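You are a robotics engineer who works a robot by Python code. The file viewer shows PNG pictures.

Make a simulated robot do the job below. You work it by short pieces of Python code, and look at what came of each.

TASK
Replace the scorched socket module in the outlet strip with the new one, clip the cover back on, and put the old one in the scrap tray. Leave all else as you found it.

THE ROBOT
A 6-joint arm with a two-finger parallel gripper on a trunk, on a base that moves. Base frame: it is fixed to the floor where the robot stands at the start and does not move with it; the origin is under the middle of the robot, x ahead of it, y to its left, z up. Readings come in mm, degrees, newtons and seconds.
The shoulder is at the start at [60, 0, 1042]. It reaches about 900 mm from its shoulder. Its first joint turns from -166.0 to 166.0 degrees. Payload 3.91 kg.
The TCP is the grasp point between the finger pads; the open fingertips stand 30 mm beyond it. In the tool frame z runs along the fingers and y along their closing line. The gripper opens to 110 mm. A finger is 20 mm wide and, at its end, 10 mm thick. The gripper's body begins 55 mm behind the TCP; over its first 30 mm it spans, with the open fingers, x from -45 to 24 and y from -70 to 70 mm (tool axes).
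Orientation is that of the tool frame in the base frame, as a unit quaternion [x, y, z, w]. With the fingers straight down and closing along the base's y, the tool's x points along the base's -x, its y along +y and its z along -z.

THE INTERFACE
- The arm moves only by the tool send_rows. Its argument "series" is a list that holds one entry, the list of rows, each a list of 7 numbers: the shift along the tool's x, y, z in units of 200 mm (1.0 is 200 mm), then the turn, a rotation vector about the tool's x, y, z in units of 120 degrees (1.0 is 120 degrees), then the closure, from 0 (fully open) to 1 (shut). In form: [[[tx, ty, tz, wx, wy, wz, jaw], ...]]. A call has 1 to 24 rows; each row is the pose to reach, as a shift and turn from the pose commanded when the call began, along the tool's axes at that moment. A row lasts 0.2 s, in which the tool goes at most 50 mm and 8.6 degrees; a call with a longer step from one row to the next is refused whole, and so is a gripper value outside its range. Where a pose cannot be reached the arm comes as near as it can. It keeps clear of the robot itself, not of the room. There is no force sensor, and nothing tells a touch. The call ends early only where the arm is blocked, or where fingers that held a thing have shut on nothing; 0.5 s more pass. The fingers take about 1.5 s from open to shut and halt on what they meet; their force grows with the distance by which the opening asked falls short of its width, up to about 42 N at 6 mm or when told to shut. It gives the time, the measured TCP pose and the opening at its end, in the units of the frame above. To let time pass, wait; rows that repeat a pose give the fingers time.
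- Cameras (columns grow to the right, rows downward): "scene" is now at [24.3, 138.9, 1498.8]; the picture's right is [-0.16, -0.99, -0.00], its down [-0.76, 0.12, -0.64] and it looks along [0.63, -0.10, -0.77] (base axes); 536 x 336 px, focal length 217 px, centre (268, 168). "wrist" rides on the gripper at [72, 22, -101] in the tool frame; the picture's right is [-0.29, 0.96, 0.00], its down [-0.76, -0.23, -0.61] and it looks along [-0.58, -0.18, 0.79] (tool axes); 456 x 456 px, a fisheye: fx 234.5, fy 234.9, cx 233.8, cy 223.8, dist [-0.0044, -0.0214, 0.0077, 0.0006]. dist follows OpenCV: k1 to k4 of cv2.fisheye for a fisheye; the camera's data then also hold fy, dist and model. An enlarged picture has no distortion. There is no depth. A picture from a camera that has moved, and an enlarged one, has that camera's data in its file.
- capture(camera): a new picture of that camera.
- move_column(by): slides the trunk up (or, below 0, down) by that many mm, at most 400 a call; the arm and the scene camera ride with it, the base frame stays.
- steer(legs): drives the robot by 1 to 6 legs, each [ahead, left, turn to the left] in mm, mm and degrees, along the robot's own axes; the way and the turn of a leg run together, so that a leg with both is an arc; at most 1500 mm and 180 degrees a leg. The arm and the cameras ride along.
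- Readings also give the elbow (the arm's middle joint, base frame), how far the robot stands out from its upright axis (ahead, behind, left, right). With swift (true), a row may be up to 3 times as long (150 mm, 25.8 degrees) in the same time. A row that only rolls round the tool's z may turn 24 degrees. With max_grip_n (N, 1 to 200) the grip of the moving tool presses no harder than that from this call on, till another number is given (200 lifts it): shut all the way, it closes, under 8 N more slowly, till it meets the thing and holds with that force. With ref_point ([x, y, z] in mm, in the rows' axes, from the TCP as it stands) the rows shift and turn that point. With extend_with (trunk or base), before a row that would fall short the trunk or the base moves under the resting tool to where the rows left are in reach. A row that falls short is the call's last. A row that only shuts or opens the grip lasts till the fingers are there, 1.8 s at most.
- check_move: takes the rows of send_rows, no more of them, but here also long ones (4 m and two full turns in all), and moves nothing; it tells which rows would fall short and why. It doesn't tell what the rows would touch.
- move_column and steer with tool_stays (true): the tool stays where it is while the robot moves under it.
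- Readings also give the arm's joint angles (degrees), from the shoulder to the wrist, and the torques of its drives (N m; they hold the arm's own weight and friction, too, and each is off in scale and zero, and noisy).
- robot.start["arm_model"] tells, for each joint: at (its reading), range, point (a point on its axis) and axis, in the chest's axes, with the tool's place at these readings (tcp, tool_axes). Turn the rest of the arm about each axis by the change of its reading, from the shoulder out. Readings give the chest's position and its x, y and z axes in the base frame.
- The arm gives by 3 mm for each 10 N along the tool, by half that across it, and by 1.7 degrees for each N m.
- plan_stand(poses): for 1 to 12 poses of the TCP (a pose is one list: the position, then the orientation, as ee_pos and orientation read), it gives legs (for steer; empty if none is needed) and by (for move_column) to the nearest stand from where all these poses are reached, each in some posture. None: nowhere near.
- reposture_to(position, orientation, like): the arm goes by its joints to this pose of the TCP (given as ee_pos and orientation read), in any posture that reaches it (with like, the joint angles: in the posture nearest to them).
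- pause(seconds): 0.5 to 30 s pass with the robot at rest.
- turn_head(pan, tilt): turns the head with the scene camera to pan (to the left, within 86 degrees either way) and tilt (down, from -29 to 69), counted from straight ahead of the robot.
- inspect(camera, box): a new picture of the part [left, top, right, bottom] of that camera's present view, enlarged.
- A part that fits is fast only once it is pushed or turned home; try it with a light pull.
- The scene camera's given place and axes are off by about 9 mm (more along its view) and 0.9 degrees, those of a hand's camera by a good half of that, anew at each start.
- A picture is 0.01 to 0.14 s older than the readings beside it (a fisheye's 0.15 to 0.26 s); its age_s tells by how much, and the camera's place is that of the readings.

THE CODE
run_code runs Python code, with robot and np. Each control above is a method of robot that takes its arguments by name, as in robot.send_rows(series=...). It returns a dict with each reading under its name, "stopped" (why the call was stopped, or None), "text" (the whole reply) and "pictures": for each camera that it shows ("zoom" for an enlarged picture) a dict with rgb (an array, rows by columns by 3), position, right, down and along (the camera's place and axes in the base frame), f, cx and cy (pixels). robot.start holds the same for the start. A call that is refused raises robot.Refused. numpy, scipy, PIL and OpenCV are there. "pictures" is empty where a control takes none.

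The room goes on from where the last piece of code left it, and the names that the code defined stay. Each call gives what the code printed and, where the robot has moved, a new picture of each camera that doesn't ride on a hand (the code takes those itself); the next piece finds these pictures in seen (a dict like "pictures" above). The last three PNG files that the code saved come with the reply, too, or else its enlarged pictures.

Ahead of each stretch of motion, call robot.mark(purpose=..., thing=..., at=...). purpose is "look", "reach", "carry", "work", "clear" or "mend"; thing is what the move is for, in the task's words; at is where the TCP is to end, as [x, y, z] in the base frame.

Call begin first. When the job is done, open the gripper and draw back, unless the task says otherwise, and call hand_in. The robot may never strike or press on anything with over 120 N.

Request:
begin()

```text
The code runs in /workdir/runs/start0.
time: 0.0
ee_pos: [293.3, -332.5, 1070.7]
orientation: [0.0, 1.0, 0.0, 0.0]
width: 110.1
joint angles: [54.9, 19.2, 0.0, 86.6, 0.0, 74.1, -54.9]
joint torques: [-0.2, -12.48, -0.42, -6.01, -0.09, 0.02, -0.01]
elbow: [113.8, -76.4, 1395.9]
trunk travel left (down, up): [-482.0, 108.0]
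robot x, y, heading: [2.3, -1.4, -0.0]
stands out: [348.0, 296.0, 296.0, 403.0]
chest position: [-0.1, -0.0, 1043.4]
chest axes: [[1.0, 0.0, -0.0002], [0.0, 1.0, 0.0002], [0.0002, -0.0002, 1.0]]
head pan, tilt: [-9.2, 50.1]
at 0 s; pictures: scene
```

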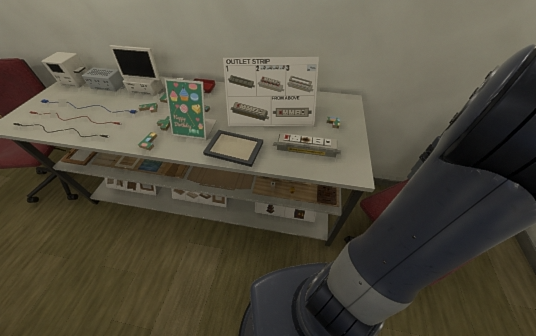

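```python
from PIL import Image
print({k:v for k,v in robot.start.items() if k not in('pictures','text')})
def sv(p,name):
    Image.fromarray(p['rgb']).save(name)
r=robot.inspect(camera='scene',box=[215,50,325,135]); print(r['text']); sv(r['pictures']['zoom'],'a.png')
r=robot.inspect(camera='scene',box=[265,108,355,168]); sv(r['pictures']['zoom'],'b.png')
r=robot.inspect(camera='scene',box=[190,100,380,200]); sv(r['pictures']['zoom'],'c.png')
print({k:v for k,v in r['pictures']['zoom'].items() if k!='rgb'})
```

```text
{'stopped': None, 'time': 0.0, 'ee_pos': [293.3, -332.5, 1070.7], 'orientation': [0.0, 1.0, 0.0, 0.0], 'width': 110.1, 'joint angles': [54.9, 19.2, 0.0, 86.6, 0.0, 74.1, -54.9], 'joint torques': [-0.2, -12.48, -0.42, -6.01, -0.09, 0.02, -0.01], 'elbow': [113.8, -76.4, 1395.9], 'trunk travel left (down, up)': [-482.0, 108.0], 'robot x, y, heading': [2.3, -1.4, -0.0], 'stands out': [348.0, 296.0, 296.0, 403.0], 'chest position': [-0.1, -0.0, 1043.4], 'chest axes': [[1.0, 0.0, -0.0002], [0.0, 1.0, 0.0002], [0.0002, -0.0002, 1.0]], 'head pan, tilt': [-9.2, 50.1], 'arm_model': {'at': [54.9, 19.23, 0.0, 86.63, 0.0, 74.14, -54.9], 'range': [[-164.0, 164.0], [-84.0, 118.0], [0.0, 0.0], [2.0, 152.0], [-164.0, 164.0], [-115.0, 115.0], [-172.0, 172.0]], 'point': [[59.8, 0.2, -165.5], [59.8, 0.2, 0.2], [80.5, -29.2, 103.3], [112.4, -74.6, 353.8], [167.2, -152.5, 295.6], [293.6, -332.4, 233.2], [293.6, -332.4, 163.2]], 'axis': [[0.0002, -0.0002, -1.0], [0.8181, 0.575, 0.0], [0.0, 0.0, 0.0], [0.8181, 0.575, 0.0], [0.5532, -0.787, -0.273], [0.8181, 0.575, 0.0], [0.0001, -0.0002, -1.0]], 'slides': [False, False, False, False, False, False, False], 'tcp': [293.6, -332.4, 28.2], 'tool_axes': [[-1.0, -0.0001, -0.0001], [-0.0001, 1.0, -0.0002], [0.0001, -0.0002, -1.0]]}}
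3.95 times; it has an f, cx and cy of its own
{'position': array([  24.3,  138.9, 1498.8]), 'right': array([-1.595e-01, -9.872e-01, -2.000e-04]), 'down': array([-0.7573,  0.1225, -0.6414]), 'along': array([ 0.6333, -0.1022, -0.7672]), 'f': 612.2, 'cx': 220.0, 'cy': 218.8, 'age_s': 0.021}
at 0 s; pictures: a.png, b.png, c.png
```

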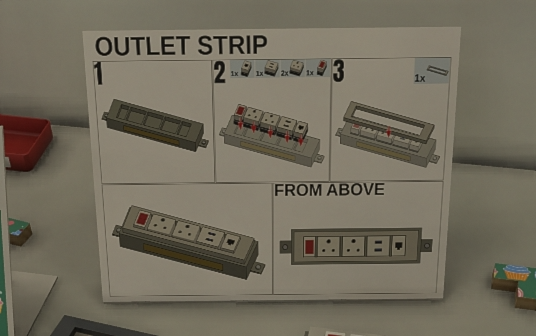

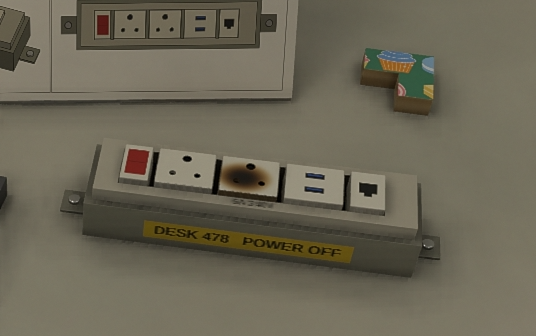

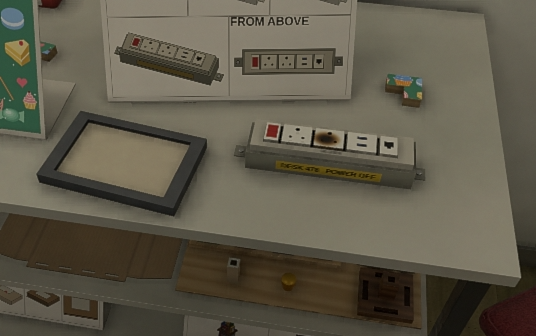

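```python
r=robot.inspect(camera='scene',box=[140,60,240,130]); sv(r['pictures']['zoom'],'a.png')
r=robot.inspect(camera='scene',box=[20,40,180,160]); sv(r['pictures']['zoom'],'b.png')
r=robot.inspect(camera='scene',box=[240,160,350,230]); sv(r['pictures']['zoom'],'c.png')
```

```text
at 0 s; pictures: a.png, b.png, c.png
```

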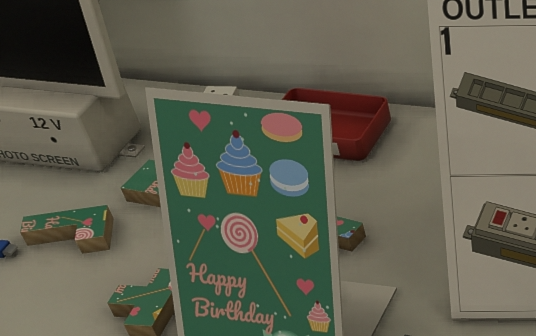

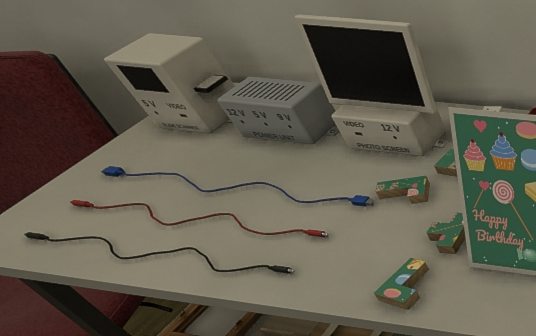

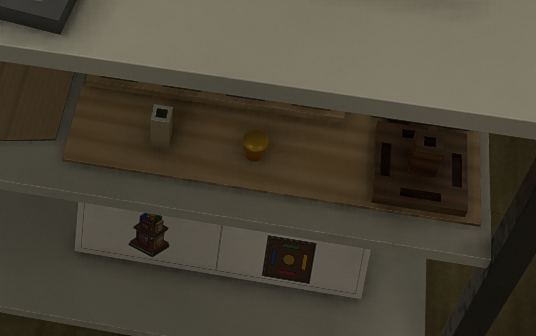

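```python
import cv2
from scipy.spatial.transform import Rotation as Rot
def ray(p,u,v):
    if 'dist' in p and p.get('dist') is not None:
        K=np.array([[p['f'],0,p['cx']],[0,p.get('fy',p['f']),p['cy']],[0,0,1]])
        x,y=cv2.fisheye.undistortPoints(np.array([[[u,v]]],float),K,np.array(p['dist'],float))[0,0]
    else:
        x=(u-p['cx'])/p['f']; y=(v-p['cy'])/p['f']
    d=np.array(p['right'])*x+np.array(p['down'])*y+np.array(p['along'])
    return np.array(p['position'],float),d/np.linalg.norm(d)
def onz(p,u,v,z):
    o,d=ray(p,u,v); return o+d*(z-o[2])/d[2]
def proj(p,X):
    X=np.atleast_2d(np.array(X,float))-np.array(p['position'])
    c=np.stack([X@np.array(p['right']),X@np.array(p['down']),X@np.array(p['along'])],1)
    if p.get('dist') is not None:
        K=np.array([[p['f'],0,p['cx']],[0,p.get('fy',p['f']),p['cy']],[0,0,1]])
        return cv2.fisheye.projectPoints(c.reshape(-1,1,3),np.zeros(3),np.zeros(3),K,np.array(p['dist'],float))[0].reshape(-1,2)
    return np.stack([p['cx']+p['f']*c[:,0]/c[:,2],p['cy']+p['f']*c[:,1]/c[:,2]],1)
def tri(obs):
    A=np.zeros((3,3));b=np.zeros(3);R=[]
    for p,u,v in obs:
        o,d=ray(p,u,v);M=np.eye(3)-np.outer(d,d);A+=M;b+=M@o;R.append((o,M))
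    X=np.linalg.solve(A,b)
    return X,[float(np.linalg.norm(M@(X-o))) for o,M in R]
np.set_printoptions(precision=1,suppress=True)
S0=robot.capture(camera='scene')['pictures']['scene']
Image.fromarray(S0['rgb']).resize((1608,1008),Image.LANCZOS).save('a.png')
print('foot',onz(S0,327,244,0),onz(S0,96,202,0))
for z in (750,800,850,900):
  print(z)
  for n,(u,v) in dict(frontR=(374,189),backR=(362,95),frontL=(0,135),strip=(306,141),new=(181,79),tray=(205,84),card=(187,137)).items():
    print('  ',n,onz(S0,u,v,z))
r=robot.inspect(camera='scene',box=[155,62,225,106]); sv(r['pictures']['zoom'],'b.png')
W=robot.capture(camera='wrist')['pictures']['wrist']; sv(W,'c.png')
print({k:v for k,v in W.items() if k!='rgb'})
```

```text
foot [ 514.9 -356.3    0. ] [1131.8 1347.3    0. ]
750
   frontR [ 459.6 -378.   750. ]
   backR [1136.2 -636.4  750. ]
   frontL [1081.9 1367.5  750. ]
   strip [ 786.4 -177.3  750. ]
   new [1521.5  500.4  750. ]
   tray [1428.1  336.6  750. ]
   card [912.2 414.7 750. ]
800
   frontR [ 430.5 -343.5  800. ]
   backR [1062.  -584.6  800. ]
   frontL [1011.3 1285.5  800. ]
   strip [ 735.5 -156.2  800. ]
   new [1421.5  476.3  800. ]
   tray [1334.4  323.4  800. ]
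   card [853.  396.3 800. ]
850
   frontR [ 401.4 -309.   850. ]
   backR [ 987.7 -532.9  850. ]
   frontL [ 940.6 1203.5  850. ]
   strip [ 684.6 -135.1  850. ]
   new [1321.6  452.1  850. ]
   tray [1240.7  310.2  850. ]
   card [793.7 377.9 850. ]
900
   frontR [ 372.4 -274.5  900. ]
   backR [ 913.5 -481.1  900. ]
   frontL [ 870.  1121.4  900. ]
   strip [ 633.7 -114.   900. ]
   new [1221.6  428.   900. ]
   tray [1146.9  297.   900. ]
   card [734.4 359.4 900. ]
{'position': array([ 223.6, -311.9, 1170.8]), 'right': array([ 0.3,  1. , -0. ]), 'down': array([ 0.8, -0.2,  0.6]), 'along': array([ 0.6, -0.2, -0.8]), 'f': 234.5, 'cx': 233.8, 'cy': 223.8, 'fy': 234.9, 'dist': array([-0., -0.,  0.,  0.]), 'model': 'fisheye', 'age_s': 0.248}
at 0 s; pictures: a.png, b.png, c.png
```

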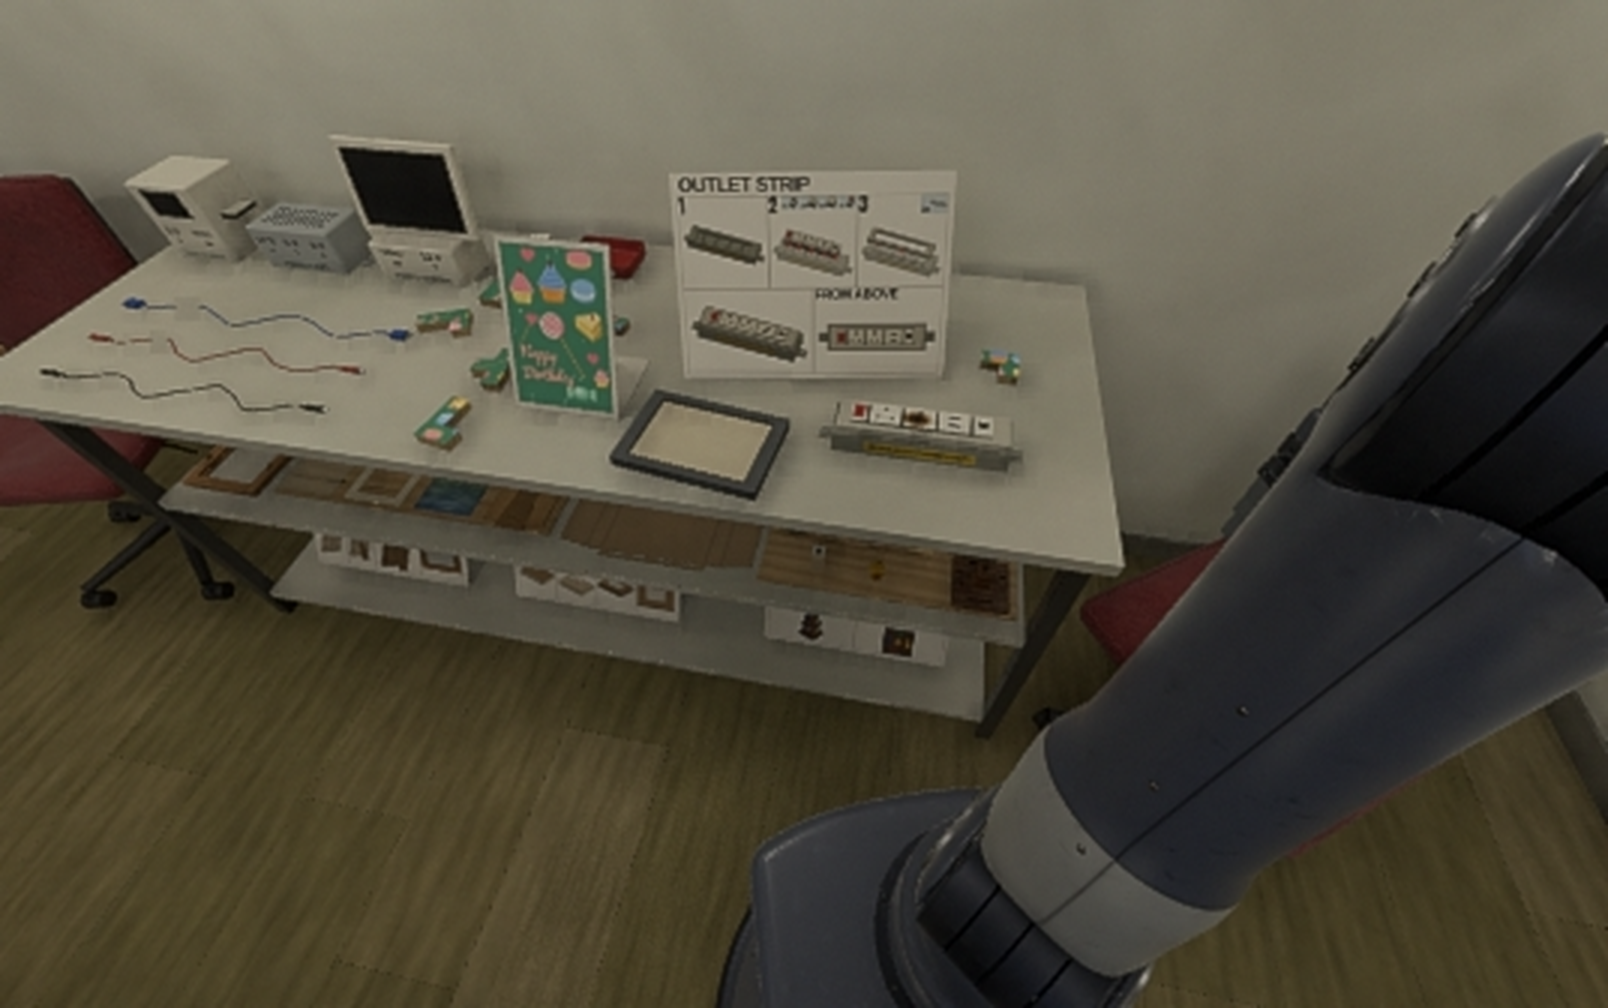

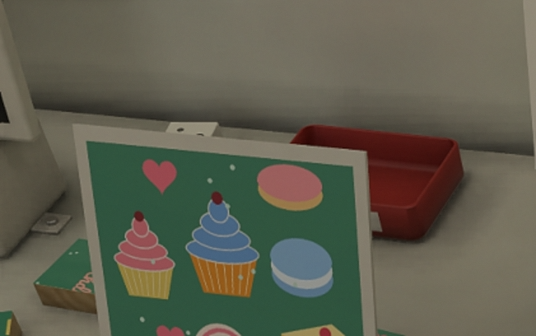

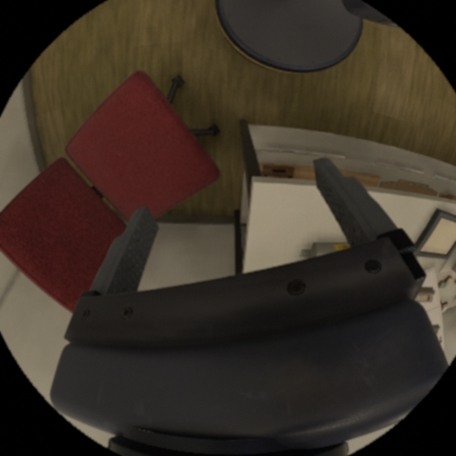

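```python
Z1=robot.inspect(camera='scene',box=[320,150,410,206])['pictures']['zoom']; sv(Z1,'a.png')
Z2=robot.inspect(camera='wrist',box=[230,150,330,270])['pictures']['zoom']; sv(Z2,'b.png')
print({k:v for k,v in Z2.items() if k!='rgb'},Z2['rgb'].shape)
print(tri([(S0,374.3,188.7),(W,252,177)]))
```

```text
{'position': array([ 223.6, -311.9, 1170.8]), 'right': array([ 0.3,  1. , -0. ]), 'down': array([ 0.8, -0.2,  0.6]), 'along': array([ 0.6, -0.2, -0.8]), 'f': 817.0, 'cx': 49.8, 'cy': 282.9, 'age_s': 0.248} (456, 456, 3)
(array([ 409.7, -332.1,  816.5]), [10.818485060776771, 10.818485060776707])
at 0 s; pictures: a.png, b.png
```

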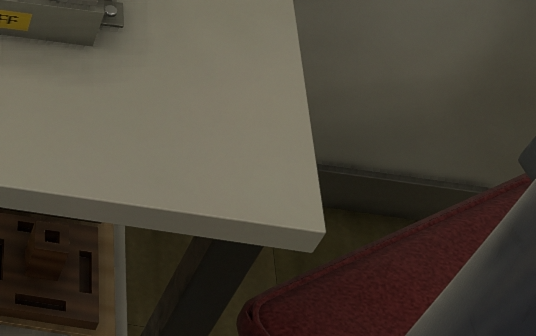

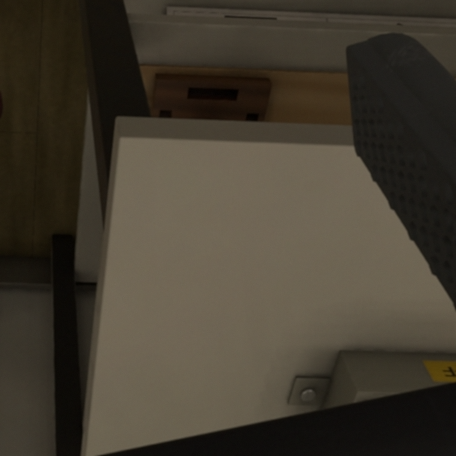

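```python
print(tri([(Z1,325,233),(Z2,120,136)]))
print(tri([(Z1,313,251),(Z2,116,117)]))
print(tri([(Z1,111,9.5),(Z2,308.5,395)]))
for z in (820,):
  for n,(u,v) in dict(frontR=(374,189),backR=(362,95),frontL=(0,135),screwL=(275.5,143.6),screwR=(338.6,151.6),new=(181,79),tray=(205,84),cardL=(172,136),cardR=(206,140),instL=(228,127),instR=(315,127),fr1=(204,154),fr2=(252,166),fr3=(263,141),fr4=(218,132)).items():
    print('  ',n,onz(S0,u,v,z))
```

```text
(array([ 413.8, -332.5,  817.4]), [5.705318663560844, 5.70531866356095])
(array([ 414. , -333. ,  796.4]), [5.827931806815791, 5.827931806815992])
(array([ 619.4, -266.1,  819.2]), [7.5599648984761085, 7.559964898476112])
   frontR [ 418.9 -329.7  820. ]
   backR [1032.3 -563.9  820. ]
   frontL [ 983.  1252.7  820. ]
   screwL [720.5  -7.7 820. ]
   screwR [ 627.4 -269.7  820. ]
   new [1381.5  466.6  820. ]
   tray [1296.9  318.1  820. ]
   cardL [847.4 458.3 820. ]
   cardR [794.6 301.6 820. ]
   instL [871.  198.4 820. ]
   instR [ 803.7 -217.5  820. ]
   fr1 [706.3 308.2 820. ]
   fr2 [605.7 111.7 820. ]
   fr3 [746.4  45.4 820. ]
   fr4 [841.7 246.7 820. ]
at 0 s; pictures: none, as the robot has not moved
```

```python
Z3=robot.inspect(camera='wrist',box=[200,0,420,200])['pictures']['zoom']; sv(Z3,'a.png')
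Z4=robot.inspect(camera='scene',box=[268,118,346,166])['pictures']['zoom']; Image.fromarray(Z4['rgb']).resize((1608,1008),Image.LANCZOS).save('b.png')
Z5=robot.inspect(camera='scene',box=[225,62,320,100])['pictures']['zoom']; Image.fromarray(Z5['rgb']).resize((1608,1008),Image.LANCZOS).save('c.png')
for u,v in [(217,10),(235,48),(270,69),(310,72),(345,58),(362,28)]:
    print([onz(W,u,v,z) for z in (0,150,300)])
for u,v in [(251,284),(275,272),(320,263),(252,305),(240,330)]:
    print([onz(S0,u,v,z) for z in (300,700,800,877)])
```

```text
[array([-110.5, -290.6,    0. ]), array([ -67.7, -293.3,  150. ]), array([ -24.9, -296.1,  300. ])]
[array([ 111.5, -272.6,    0. ]), array([ 125.8, -277.6,  150. ]), array([ 140.2, -282.6,  300. ])]
[array([ 256.7, -145. ,    0. ]), array([ 252.5, -166.4,  150. ]), array([ 248.2, -187.8,  300. ])]
[array([308.2,  45.4,   0. ]), array([297.4,  -0.4, 150. ]), array([286.6, -46.1, 300. ])]
[array([255. , 252.5,   0. ]), array([251. , 180.2, 150. ]), array([247. , 107.9, 300. ])]
[array([ 89.5, 398.6,   0. ]), array([106.7, 307.5, 150. ]), array([123.9, 216.5, 300. ])]
[array([284.5, 182.8, 300. ]), array([197.7, 168.1, 700. ]), array([176. , 164.5, 800. ]), array([159.3, 161.7, 877. ])]
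[array([320.2,  54.9, 300. ]), array([221.4,  82.9, 700. ]), array([196.8,  89.9, 800. ]), array([177.8,  95.3, 877. ])]
[array([ 325.8, -187.2,  300. ]), array([225.2, -78.4, 700. ]), array([200. , -51.2, 800. ]), array([180.7, -30.3, 877. ])]
[array([195. , 187.9, 300. ]), array([138.1, 171.6, 700. ]), array([123.8, 167.5, 800. ]), array([112.9, 164.3, 877. ])]
[array([109.5, 251.1, 300. ]), array([ 81.1, 213.7, 700. ]), array([ 73.9, 204.3, 800. ]), array([ 68.5, 197.1, 877. ])]
at 0 s; pictures: a.png, b.png, c.png
```

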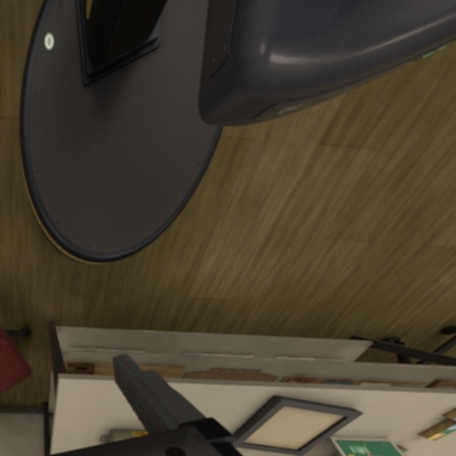

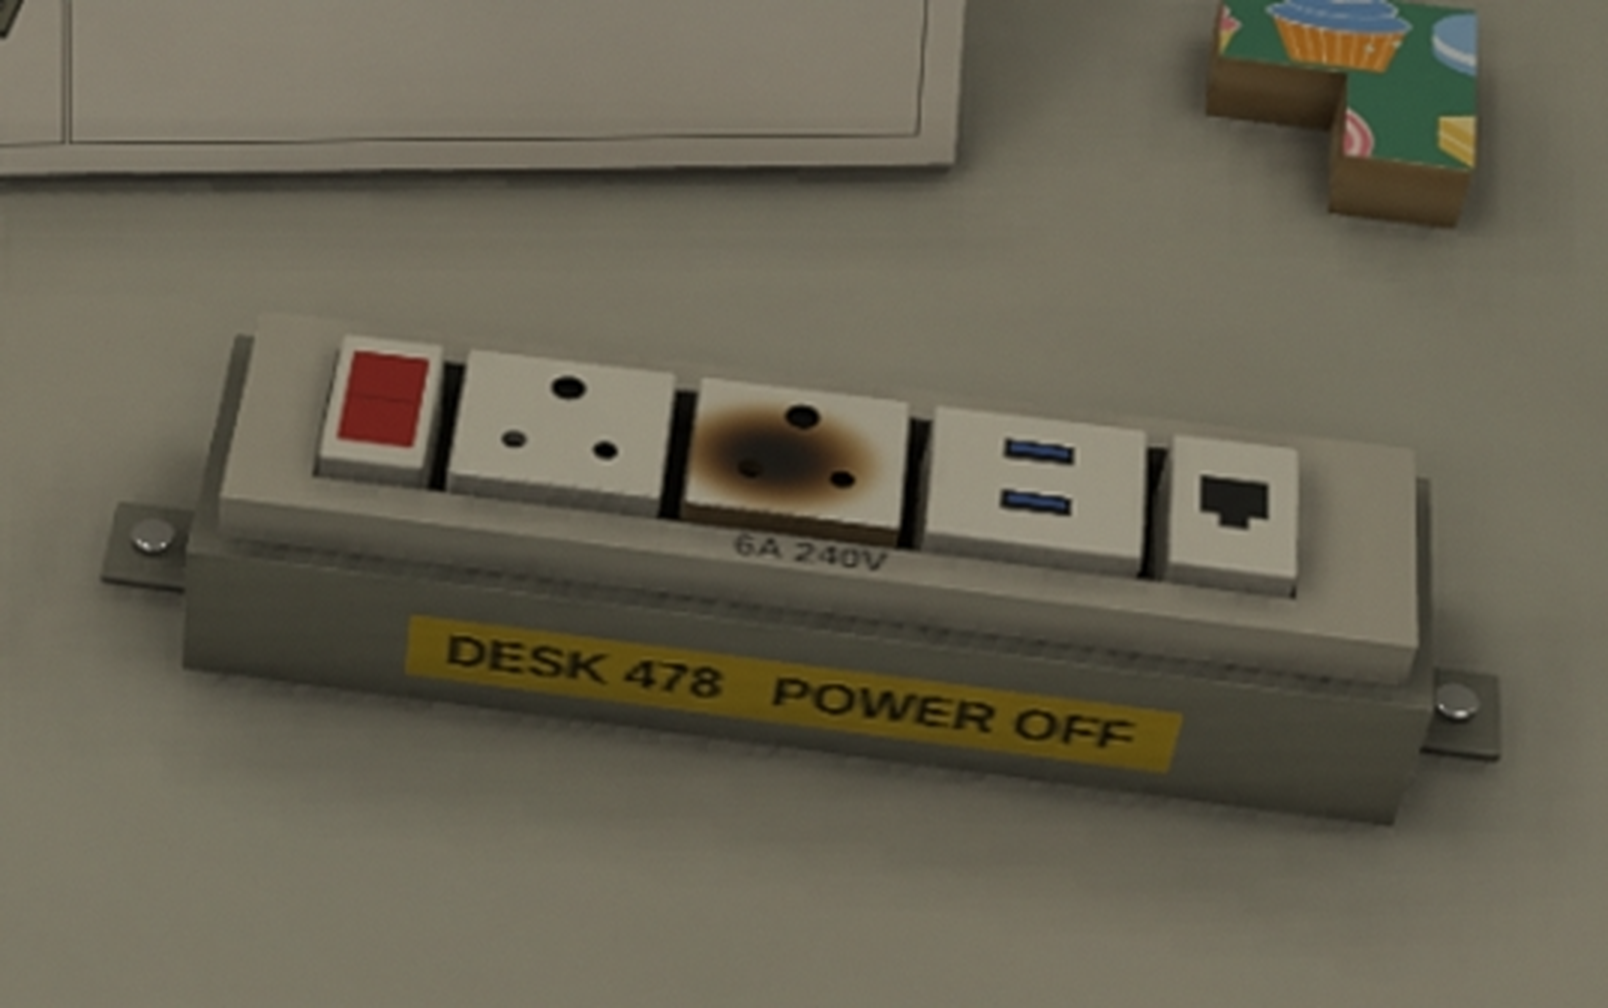

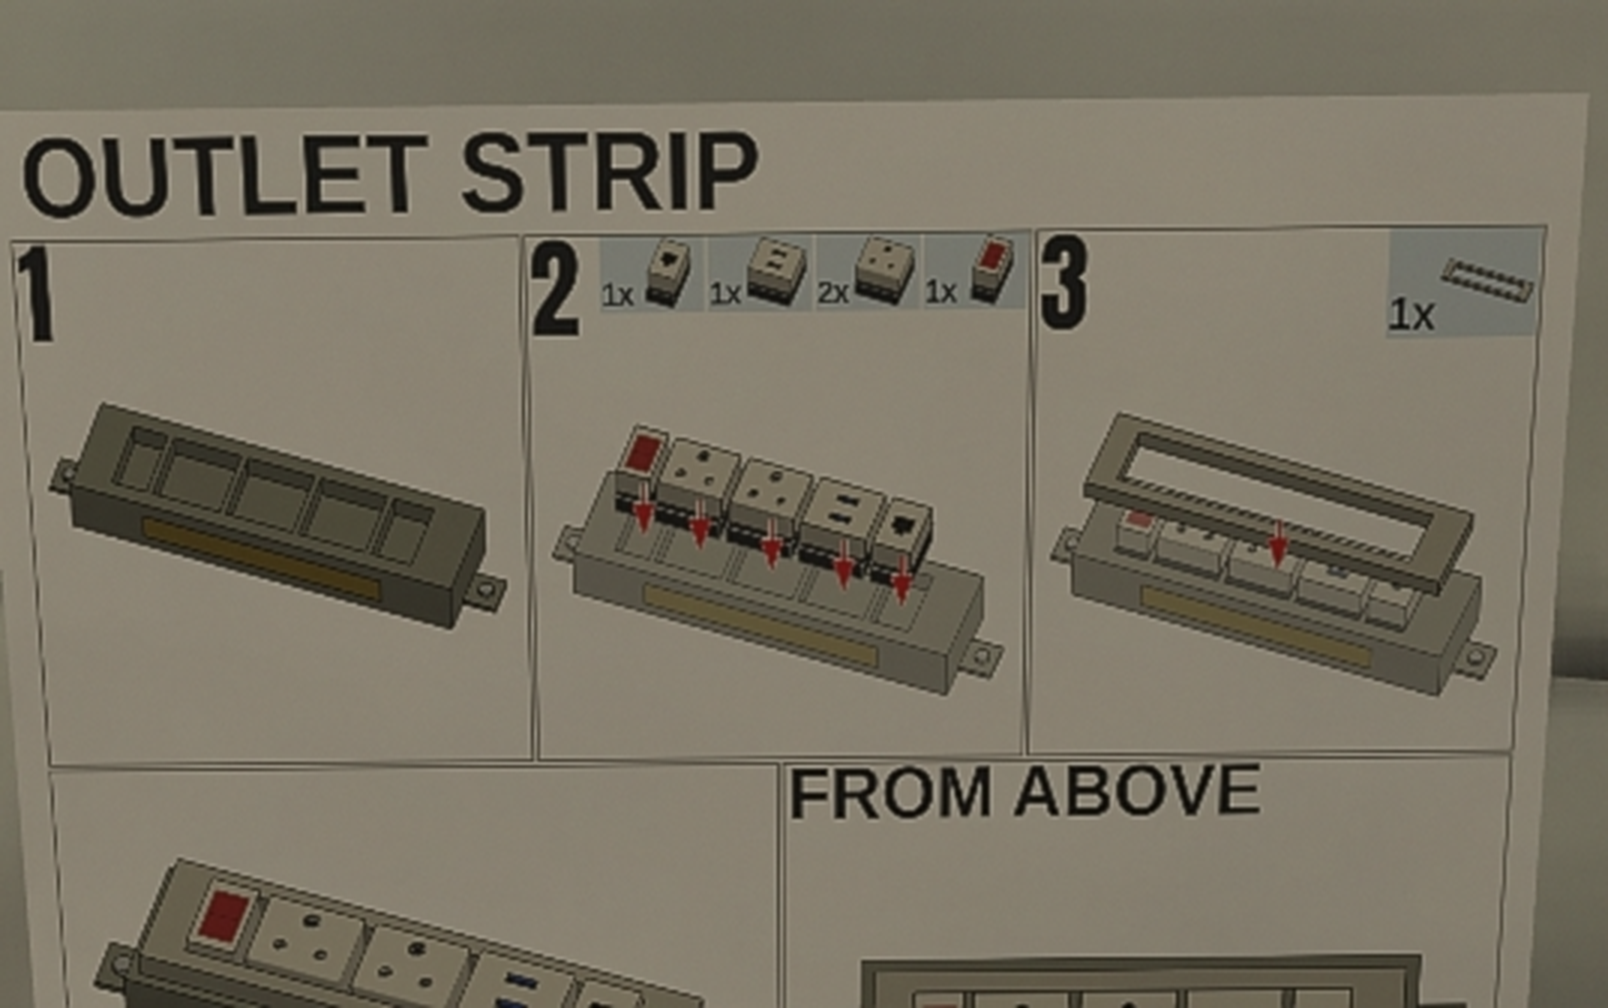

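```python
from scipy.optimize import least_squares
def up(u,v,s=3): return ((u+.5)/s-.5,(v+.5)/s-.5)
def fr(th): return np.array([[np.cos(th),-np.sin(th),0],[np.sin(th),np.cos(th),0],[0,0,1]])
pts=[(184,667),(1393,824),(189,549),(1432,707),(237,336),(1429,479),(221,494),(1417,648),(260,313),(1413,450),(1410,686),(701,378),(908,402),(685,503),(899,529),(344,335),(320,457),(1298,449),(1296,578)]
pts=np.array([up(*p) for p in pts])
def model(q):
    x,y,th,hw,hl,hh,cw,cl,ch,mw,ml,mh,ol=q
    P=[(-hw,hl,0),(-hw,-hl,0),(-hw,hl,hh),(-hw,-hl,hh),(hw,hl,hh),(hw,-hl,hh),(-cw,cl,ch),(-cw,-cl,ch),(cw,cl,ch),(cw,-cl,ch),(-cw,-cl,hh),(mw,ml,mh),(mw,-ml,mh),(-mw,ml,mh),(-mw,-ml,mh),(mw,ol,mh),(-mw,ol,mh),(mw,-ol,mh),(-mw,-ol,mh)]
    return np.array(P)@fr(np.radians(th)).T+[x,y,818]
s=least_squares(lambda q:(proj(Z4,model(q))-pts).ravel(),[674,-139,-20,35,125,35,30,120,45,20,20,50,100])
print(s.x,np.abs(s.fun).max())
A=np.array([np.cos(np.radians(-19.6)),np.sin(np.radians(-19.6)),0]);B=np.array([-A[1],A[0],0])
ab=lambda X:np.array([X@A,X@B,X[2]])
X,e=tri([(S0,*up(984,720)),(Z3,55,325)]);print(X,e,ab(X))
X,e=tri([(S0,*up(272,592)),(Z3,373,341)]);print(X,e,ab(X))
X,e=tri([(S0,*up(1024,642)),(Z3,62,348)]);print(X,e,ab(X))
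print(ab(np.array([413.8,-332.5,817.4])))
```

```text
[ 673.1 -135.7  -19.6   34.   126.6   34.7   29.1  121.5   45.9   19.3
   21.6   50.7   98.9] 5.759117948582428
[ 474.6 -318.8  162.7] [12.725189079447617, 12.725189079447528] [ 554.1 -141.1  162.7]
[1065.  1291.3  126.1] [20.534447075171624, 20.534447075171933] [ 570.2 1573.7  126.1]
[ 473.2 -311.8  505.5] [12.82865015729064, 12.828650157290722] [ 550.4 -135.   505.5]
[ 501.4 -174.4  817.4]
at 0 s; pictures: none, as the robot has not moved
```

```python
print(s.fun.reshape(-1,2))
AM=robot.start['arm_model']
st={'r':robot.start}
cmd={'p':np.array(robot.start['ee_pos'],float),'R':Rot.from_quat(robot.start['orientation']),'j':0.0}
def toolR(yaw_x,lean=0,lean_axis=None):
    # fingers down, tool x at azimuth yaw_x (deg)
    a=np.radians(yaw_x); x=np.array([np.cos(a),np.sin(a),0]); z=np.array([0,0,-1.]); y=np.cross(z,x)
    R=Rot.from_matrix(np.stack([x,y,z],1))
    if lean: R=Rot.from_rotvec(np.radians(lean)*np.array(lean_axis))*R
    return R
def row(p,R,j):
    return [float(v) for v in np.r_[cmd['R'].inv().apply(np.array(p)-cmd['p'])/200,np.degrees((cmd['R'].inv()*R).as_rotvec())/120,j]]
def jaw(w): return float(np.clip(1-w/110,0,1))
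def fk(q):
    T=np.eye(4);P=[]
    for i in range(7):
        pt=np.array(AM['point'][i]);P.append(T[:3,:3]@pt+T[:3,3])
        ax=np.array(AM['axis'][i])
        if not ax.any(): continue
        Rm=Rot.from_rotvec(ax/np.linalg.norm(ax)*np.radians(q[i]-AM['at'][i])).as_matrix()
        M=np.eye(4);M[:3,:3]=Rm;M[:3,3]=pt-Rm@pt;T=T@M
    return T[:3,:3]@np.array(AM['tcp'])+T[:3,3],T[:3,:3]@np.array(AM['tool_axes']).T,np.array(P)
def ik(p,R,chest,head,q0):
    C=fr(np.radians(head));pl=C.T@(np.array(p)-chest);Rl=C.T@R.as_matrix();idx=[0,1,3,4,5,6]
    def full(x):
        q=np.zeros(7);q[idx]=x;return q
    def f(x):
        a,b,_=fk(full(x));return np.r_[a-pl,200*Rot.from_matrix(b@Rl.T).as_rotvec()]
    rg=np.array(AM['range'])[idx]
    s=least_squares(f,np.clip(np.array(q0)[idx],rg[:,0]+.1,rg[:,1]-.1),bounds=(rg[:,0],rg[:,1]))
    q=full(s.x);return q,np.linalg.norm(s.fun),fk(q)[2]@C.T+chest
for yw in (70.4,-109.6):
  for z in (1000,960,880):
    print(yw,z,ik([673,-136,z],toolR(yw),np.array([0,0,1043.4]),0,AM['at'])[:2])
  print(robot.check_move(series=[[row([673,-136,1000],toolR(yw),0),row([673,-136,885],toolR(yw),0)]])['text'])
```

```text
[[-3.  -0.6]
 [-2.8 -0.5]
 [-3.  -0.6]
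 [-2.1 -0.6]
 [-2.8 -1.1]
 [-3.4 -0.7]
 [-3.8  0.3]
 [-1.3 -0.8]
 [-3.2 -0.8]
 [-1.7 -0. ]
 [-3.5 -0.3]
 [ 5.4  0.8]
 [ 5.6  1.1]
 [ 5.8  0.8]
 [ 5.4  0.9]
 [ 2.2  0.3]
 [ 2.   0.5]
 [ 1.5  0.7]
 [ 2.4  0.6]]
70.4 1000 (array([12.5, 58.6,  0. , 35.5,  0. , 85.9, 97.1]), np.float64(7.422509301097445e-14))
70.4 960 (array([12.5, 60.4,  0. , 39.1,  0. , 80.6, 97.1]), np.float64(2.663844186818193e-13))
70.4 880 (array([12.5, 65.7,  0. , 43. ,  0. , 71.3, 97.1]), np.float64(2.550805568495631e-13))
every row is in reach
-109.6 1000 (array([ 12.5,  58.6,   0. ,  35.5,   0. ,  85.9, -82.9]), np.float64(3.7972920014068586e-13))
-109.6 960 (array([ 12.5,  60.4,   0. ,  39.1,   0. ,  80.6, -82.9]), np.float64(1.565164975170765e-13))
-109.6 880 (array([ 12.5,  65.7,   0. ,  43. ,   0. ,  71.4, -82.9]), np.float64(3.35684366457661e-13))
every row is in reach
at 0 s; pictures: scene
```

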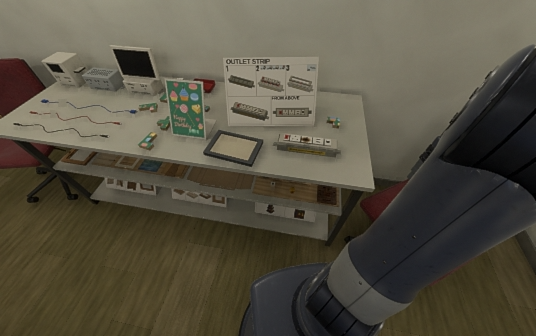

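```python
from scipy.spatial.transform import Slerp
log=[]
def send(poses,**kw):
    rows=[row(*p) for p in poses]
    r=robot.send_rows(series=[rows],**kw)
    cmd.update(p=np.array(poses[-1][0],float),R=poses[-1][1],j=poses[-1][2]); st['r']=r
    dR=np.degrees((Rot.from_quat(r['orientation'])*cmd['R'].inv()).as_rotvec())
    print('t',r['time'],'pos',r['ee_pos'],'err',np.round(np.array(r['ee_pos'])-cmd['p'],1),'dR',[round(float(v),2) for v in dR],'w',r['width'],'stop',r['stopped'],'\n  q',r['joint angles'],'tau',r['joint torques'])
    log.append((dict(cmd),{k:v for k,v in r.items() if k!='pictures'}))
    return r
def path(wps,v=40,w=7.5,j=None,blend=0.0,ease=True,nmin=1):
    # wps: list of (pos,R); polyline from the commanded pose, corners rounded, eased at both ends
    P=[cmd['p']]+[np.array(a,float) for a,_ in wps];Rs=[cmd['R']]+[b for _,b in wps]
    d=[max(np.linalg.norm(P[i+1]-P[i])/v,np.degrees((Rs[i].inv()*Rs[i+1]).magnitude())/w,1e-3) for i in range(len(wps))]
    T=np.r_[0,np.cumsum(d)];L=T[-1];sl=Slerp(T,Rot.concatenate(Rs));P=np.array(P)
    def pos(t):
        f=lambda t:np.array([np.interp(t,T,P[:,k]) for k in range(3)])
        for i in range(1,len(T)-1):
            h=min(blend,d[i-1]/2,d[i]/2)
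            if h>0 and abs(t-T[i])<h:
                u=(t-T[i]+h)/(2*h);return (1-u)**2*f(T[i]-h)+2*u*(1-u)*P[i]+u*u*f(T[i]+h)
        return f(t)
    n=max(nmin,1)
    while True:
        sp=np.array([min(1,(i+1)/2.5,(n-i)/2.5) if ease else 1 for i in range(n)])
        if sp.sum()>=L:break
        n+=1
    ts=np.minimum(np.cumsum(sp)/sp.sum()*L,L)
    j1=cmd['j'] if j is None else j
    return [(pos(t),sl(t),float(cmd['j']+(j1-cmd['j'])*t/L)) for t in ts]
def go(wps,send_kw={},**kw): return send(path(wps,**kw),**send_kw)
def big(p,name,s=2):
    im=Image.fromarray(p['rgb']);im.resize((im.width*s,im.height*s),Image.LANCZOS).save(name)
RS=toolR(-109.6)
robot.mark(purpose='reach',thing='cover',at=[673,-136,885])
r=go([([673,-136,975],RS)],j=jaw(86),v=45)
W1=robot.capture(camera='wrist')['pictures']['wrist'];big(W1,'a.png')
S1=robot.inspect(camera='scene',box=[262,100,352,166])['pictures']['zoom'];big(S1,'b.png')
print(r['text'])
```

```text
t 3.5 pos [673.3, -137.1, 976.1] err [ 0.3 -1.1  1.1] dR [0.03, 0.16, 0.06] w 86.2 stop None 
  q [12.6, 59.4, 0.0, 37.7, -0.1, 82.9, -83.1] tau [0.32, -24.36, -0.21, -6.98, -0.12, 0.06, -0.1]
time: 3.5
ee_pos: [673.3, -137.1, 976.1]
orientation: [-0.577, 0.817, 0.001, -0.001]
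width: 86.2
joint angles: [12.6, 59.4, 0.0, 37.7, -0.1, 82.9, -83.1]
joint torques: [0.32, -24.36, -0.21, -6.98, -0.12, 0.06, -0.1]
elbow: [352.5, -63.4, 1249.4]
joints allow a turn about the tool's z of: [250.0, -90.0]
trunk travel left (down, up): [-482.0, 108.0]
robot x, y, heading: [2.3, -1.4, -0.0]
stands out: [735.0, 296.0, 296.0, 296.0]
chest position: [1.6, 0.3, 1041.9]
chest axes: [[1.0, 0.0, -0.0012], [0.0, 1.0, -0.0001], [0.0012, 0.0001, 1.0]]
head pan, tilt: [-9.2, 50.1]
at 4 s; pictures: scene, a.png, b.png
```

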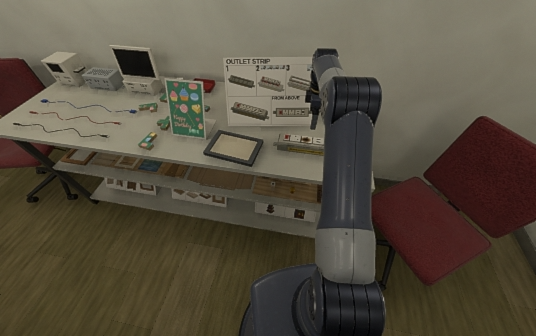

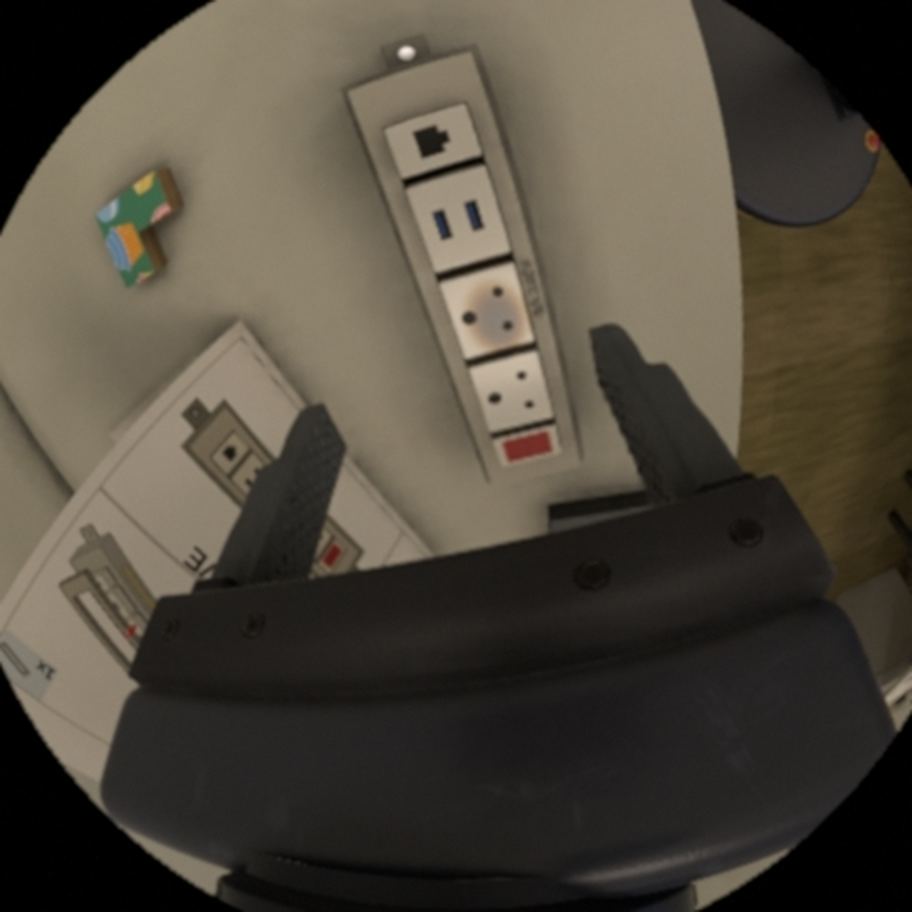

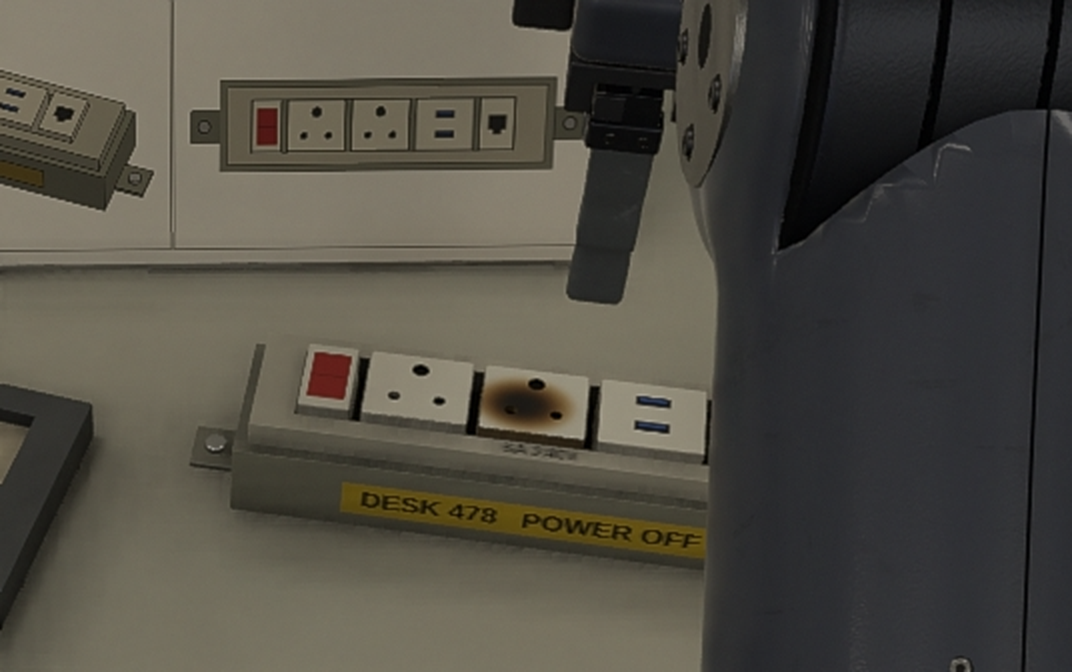

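```python
def snap(cam,box=None):
    r=robot.capture(camera=cam) if box is None else robot.inspect(camera=cam,box=box)
    p=dict(r['pictures'][cam if box is None else 'zoom']);p['ee']=np.array(st['r']['ee_pos']);p['q']=np.array(st['r']['orientation']);p['w']=st['r']['width'];p['cam']=cam;p['cmd']=dict(cmd)
    return p
W1a=snap('wrist',[160,10,290,140]);big(W1a,'a.png',3)
W1b=snap('wrist',[190,115,320,245]);big(W1b,'b.png',3)
W1c=snap('wrist',[110,80,370,340]);big(W1c,'c.png',3)
np.set_printoptions(precision=4,suppress=True)
for p in (W1a,W1b,W1c):print({k:v for k,v in p.items() if k not in('rgb','cmd')})
np.set_printoptions(precision=2,suppress=True)
```

```text
{'position': array([ 630.5, -197.8, 1076.1]), 'right': array([-0.8058,  0.5923, -0.0004]), 'down': array([0.471 , 0.6411, 0.606 ]), 'along': array([ 0.3592,  0.488 , -0.7955]), 'f': 441.1, 'cx': 255.6, 'cy': 620.3, 'age_s': 0.23, 'ee': array([ 673.3, -137.1,  976.1]), 'q': array([-0.577,  0.817,  0.001, -0.001]), 'w': 86.2, 'cam': 'wrist'}
{'position': array([ 630.5, -197.8, 1076.1]), 'right': array([-0.8058,  0.5923, -0.0004]), 'down': array([0.471 , 0.6411, 0.606 ]), 'along': array([ 0.3592,  0.488 , -0.7955]), 'f': 730.6, 'cx': 149.4, 'cy': 386.3, 'age_s': 0.23, 'ee': array([ 673.3, -137.1,  976.1]), 'q': array([-0.577,  0.817,  0.001, -0.001]), 'w': 86.2, 'cam': 'wrist'}
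{'position': array([ 630.5, -197.8, 1076.1]), 'right': array([-0.8058,  0.5923, -0.0004]), 'down': array([0.471 , 0.6411, 0.606 ]), 'along': array([ 0.3592,  0.488 , -0.7955]), 'f': 307.3, 'cx': 213.4, 'cy': 259.1, 'age_s': 0.23, 'ee': array([ 673.3, -137.1,  976.1]), 'q': array([-0.577,  0.817,  0.001, -0.001]), 'w': 86.2, 'cam': 'wrist'}
at 4 s; pictures: a.png, b.png, c.png
```

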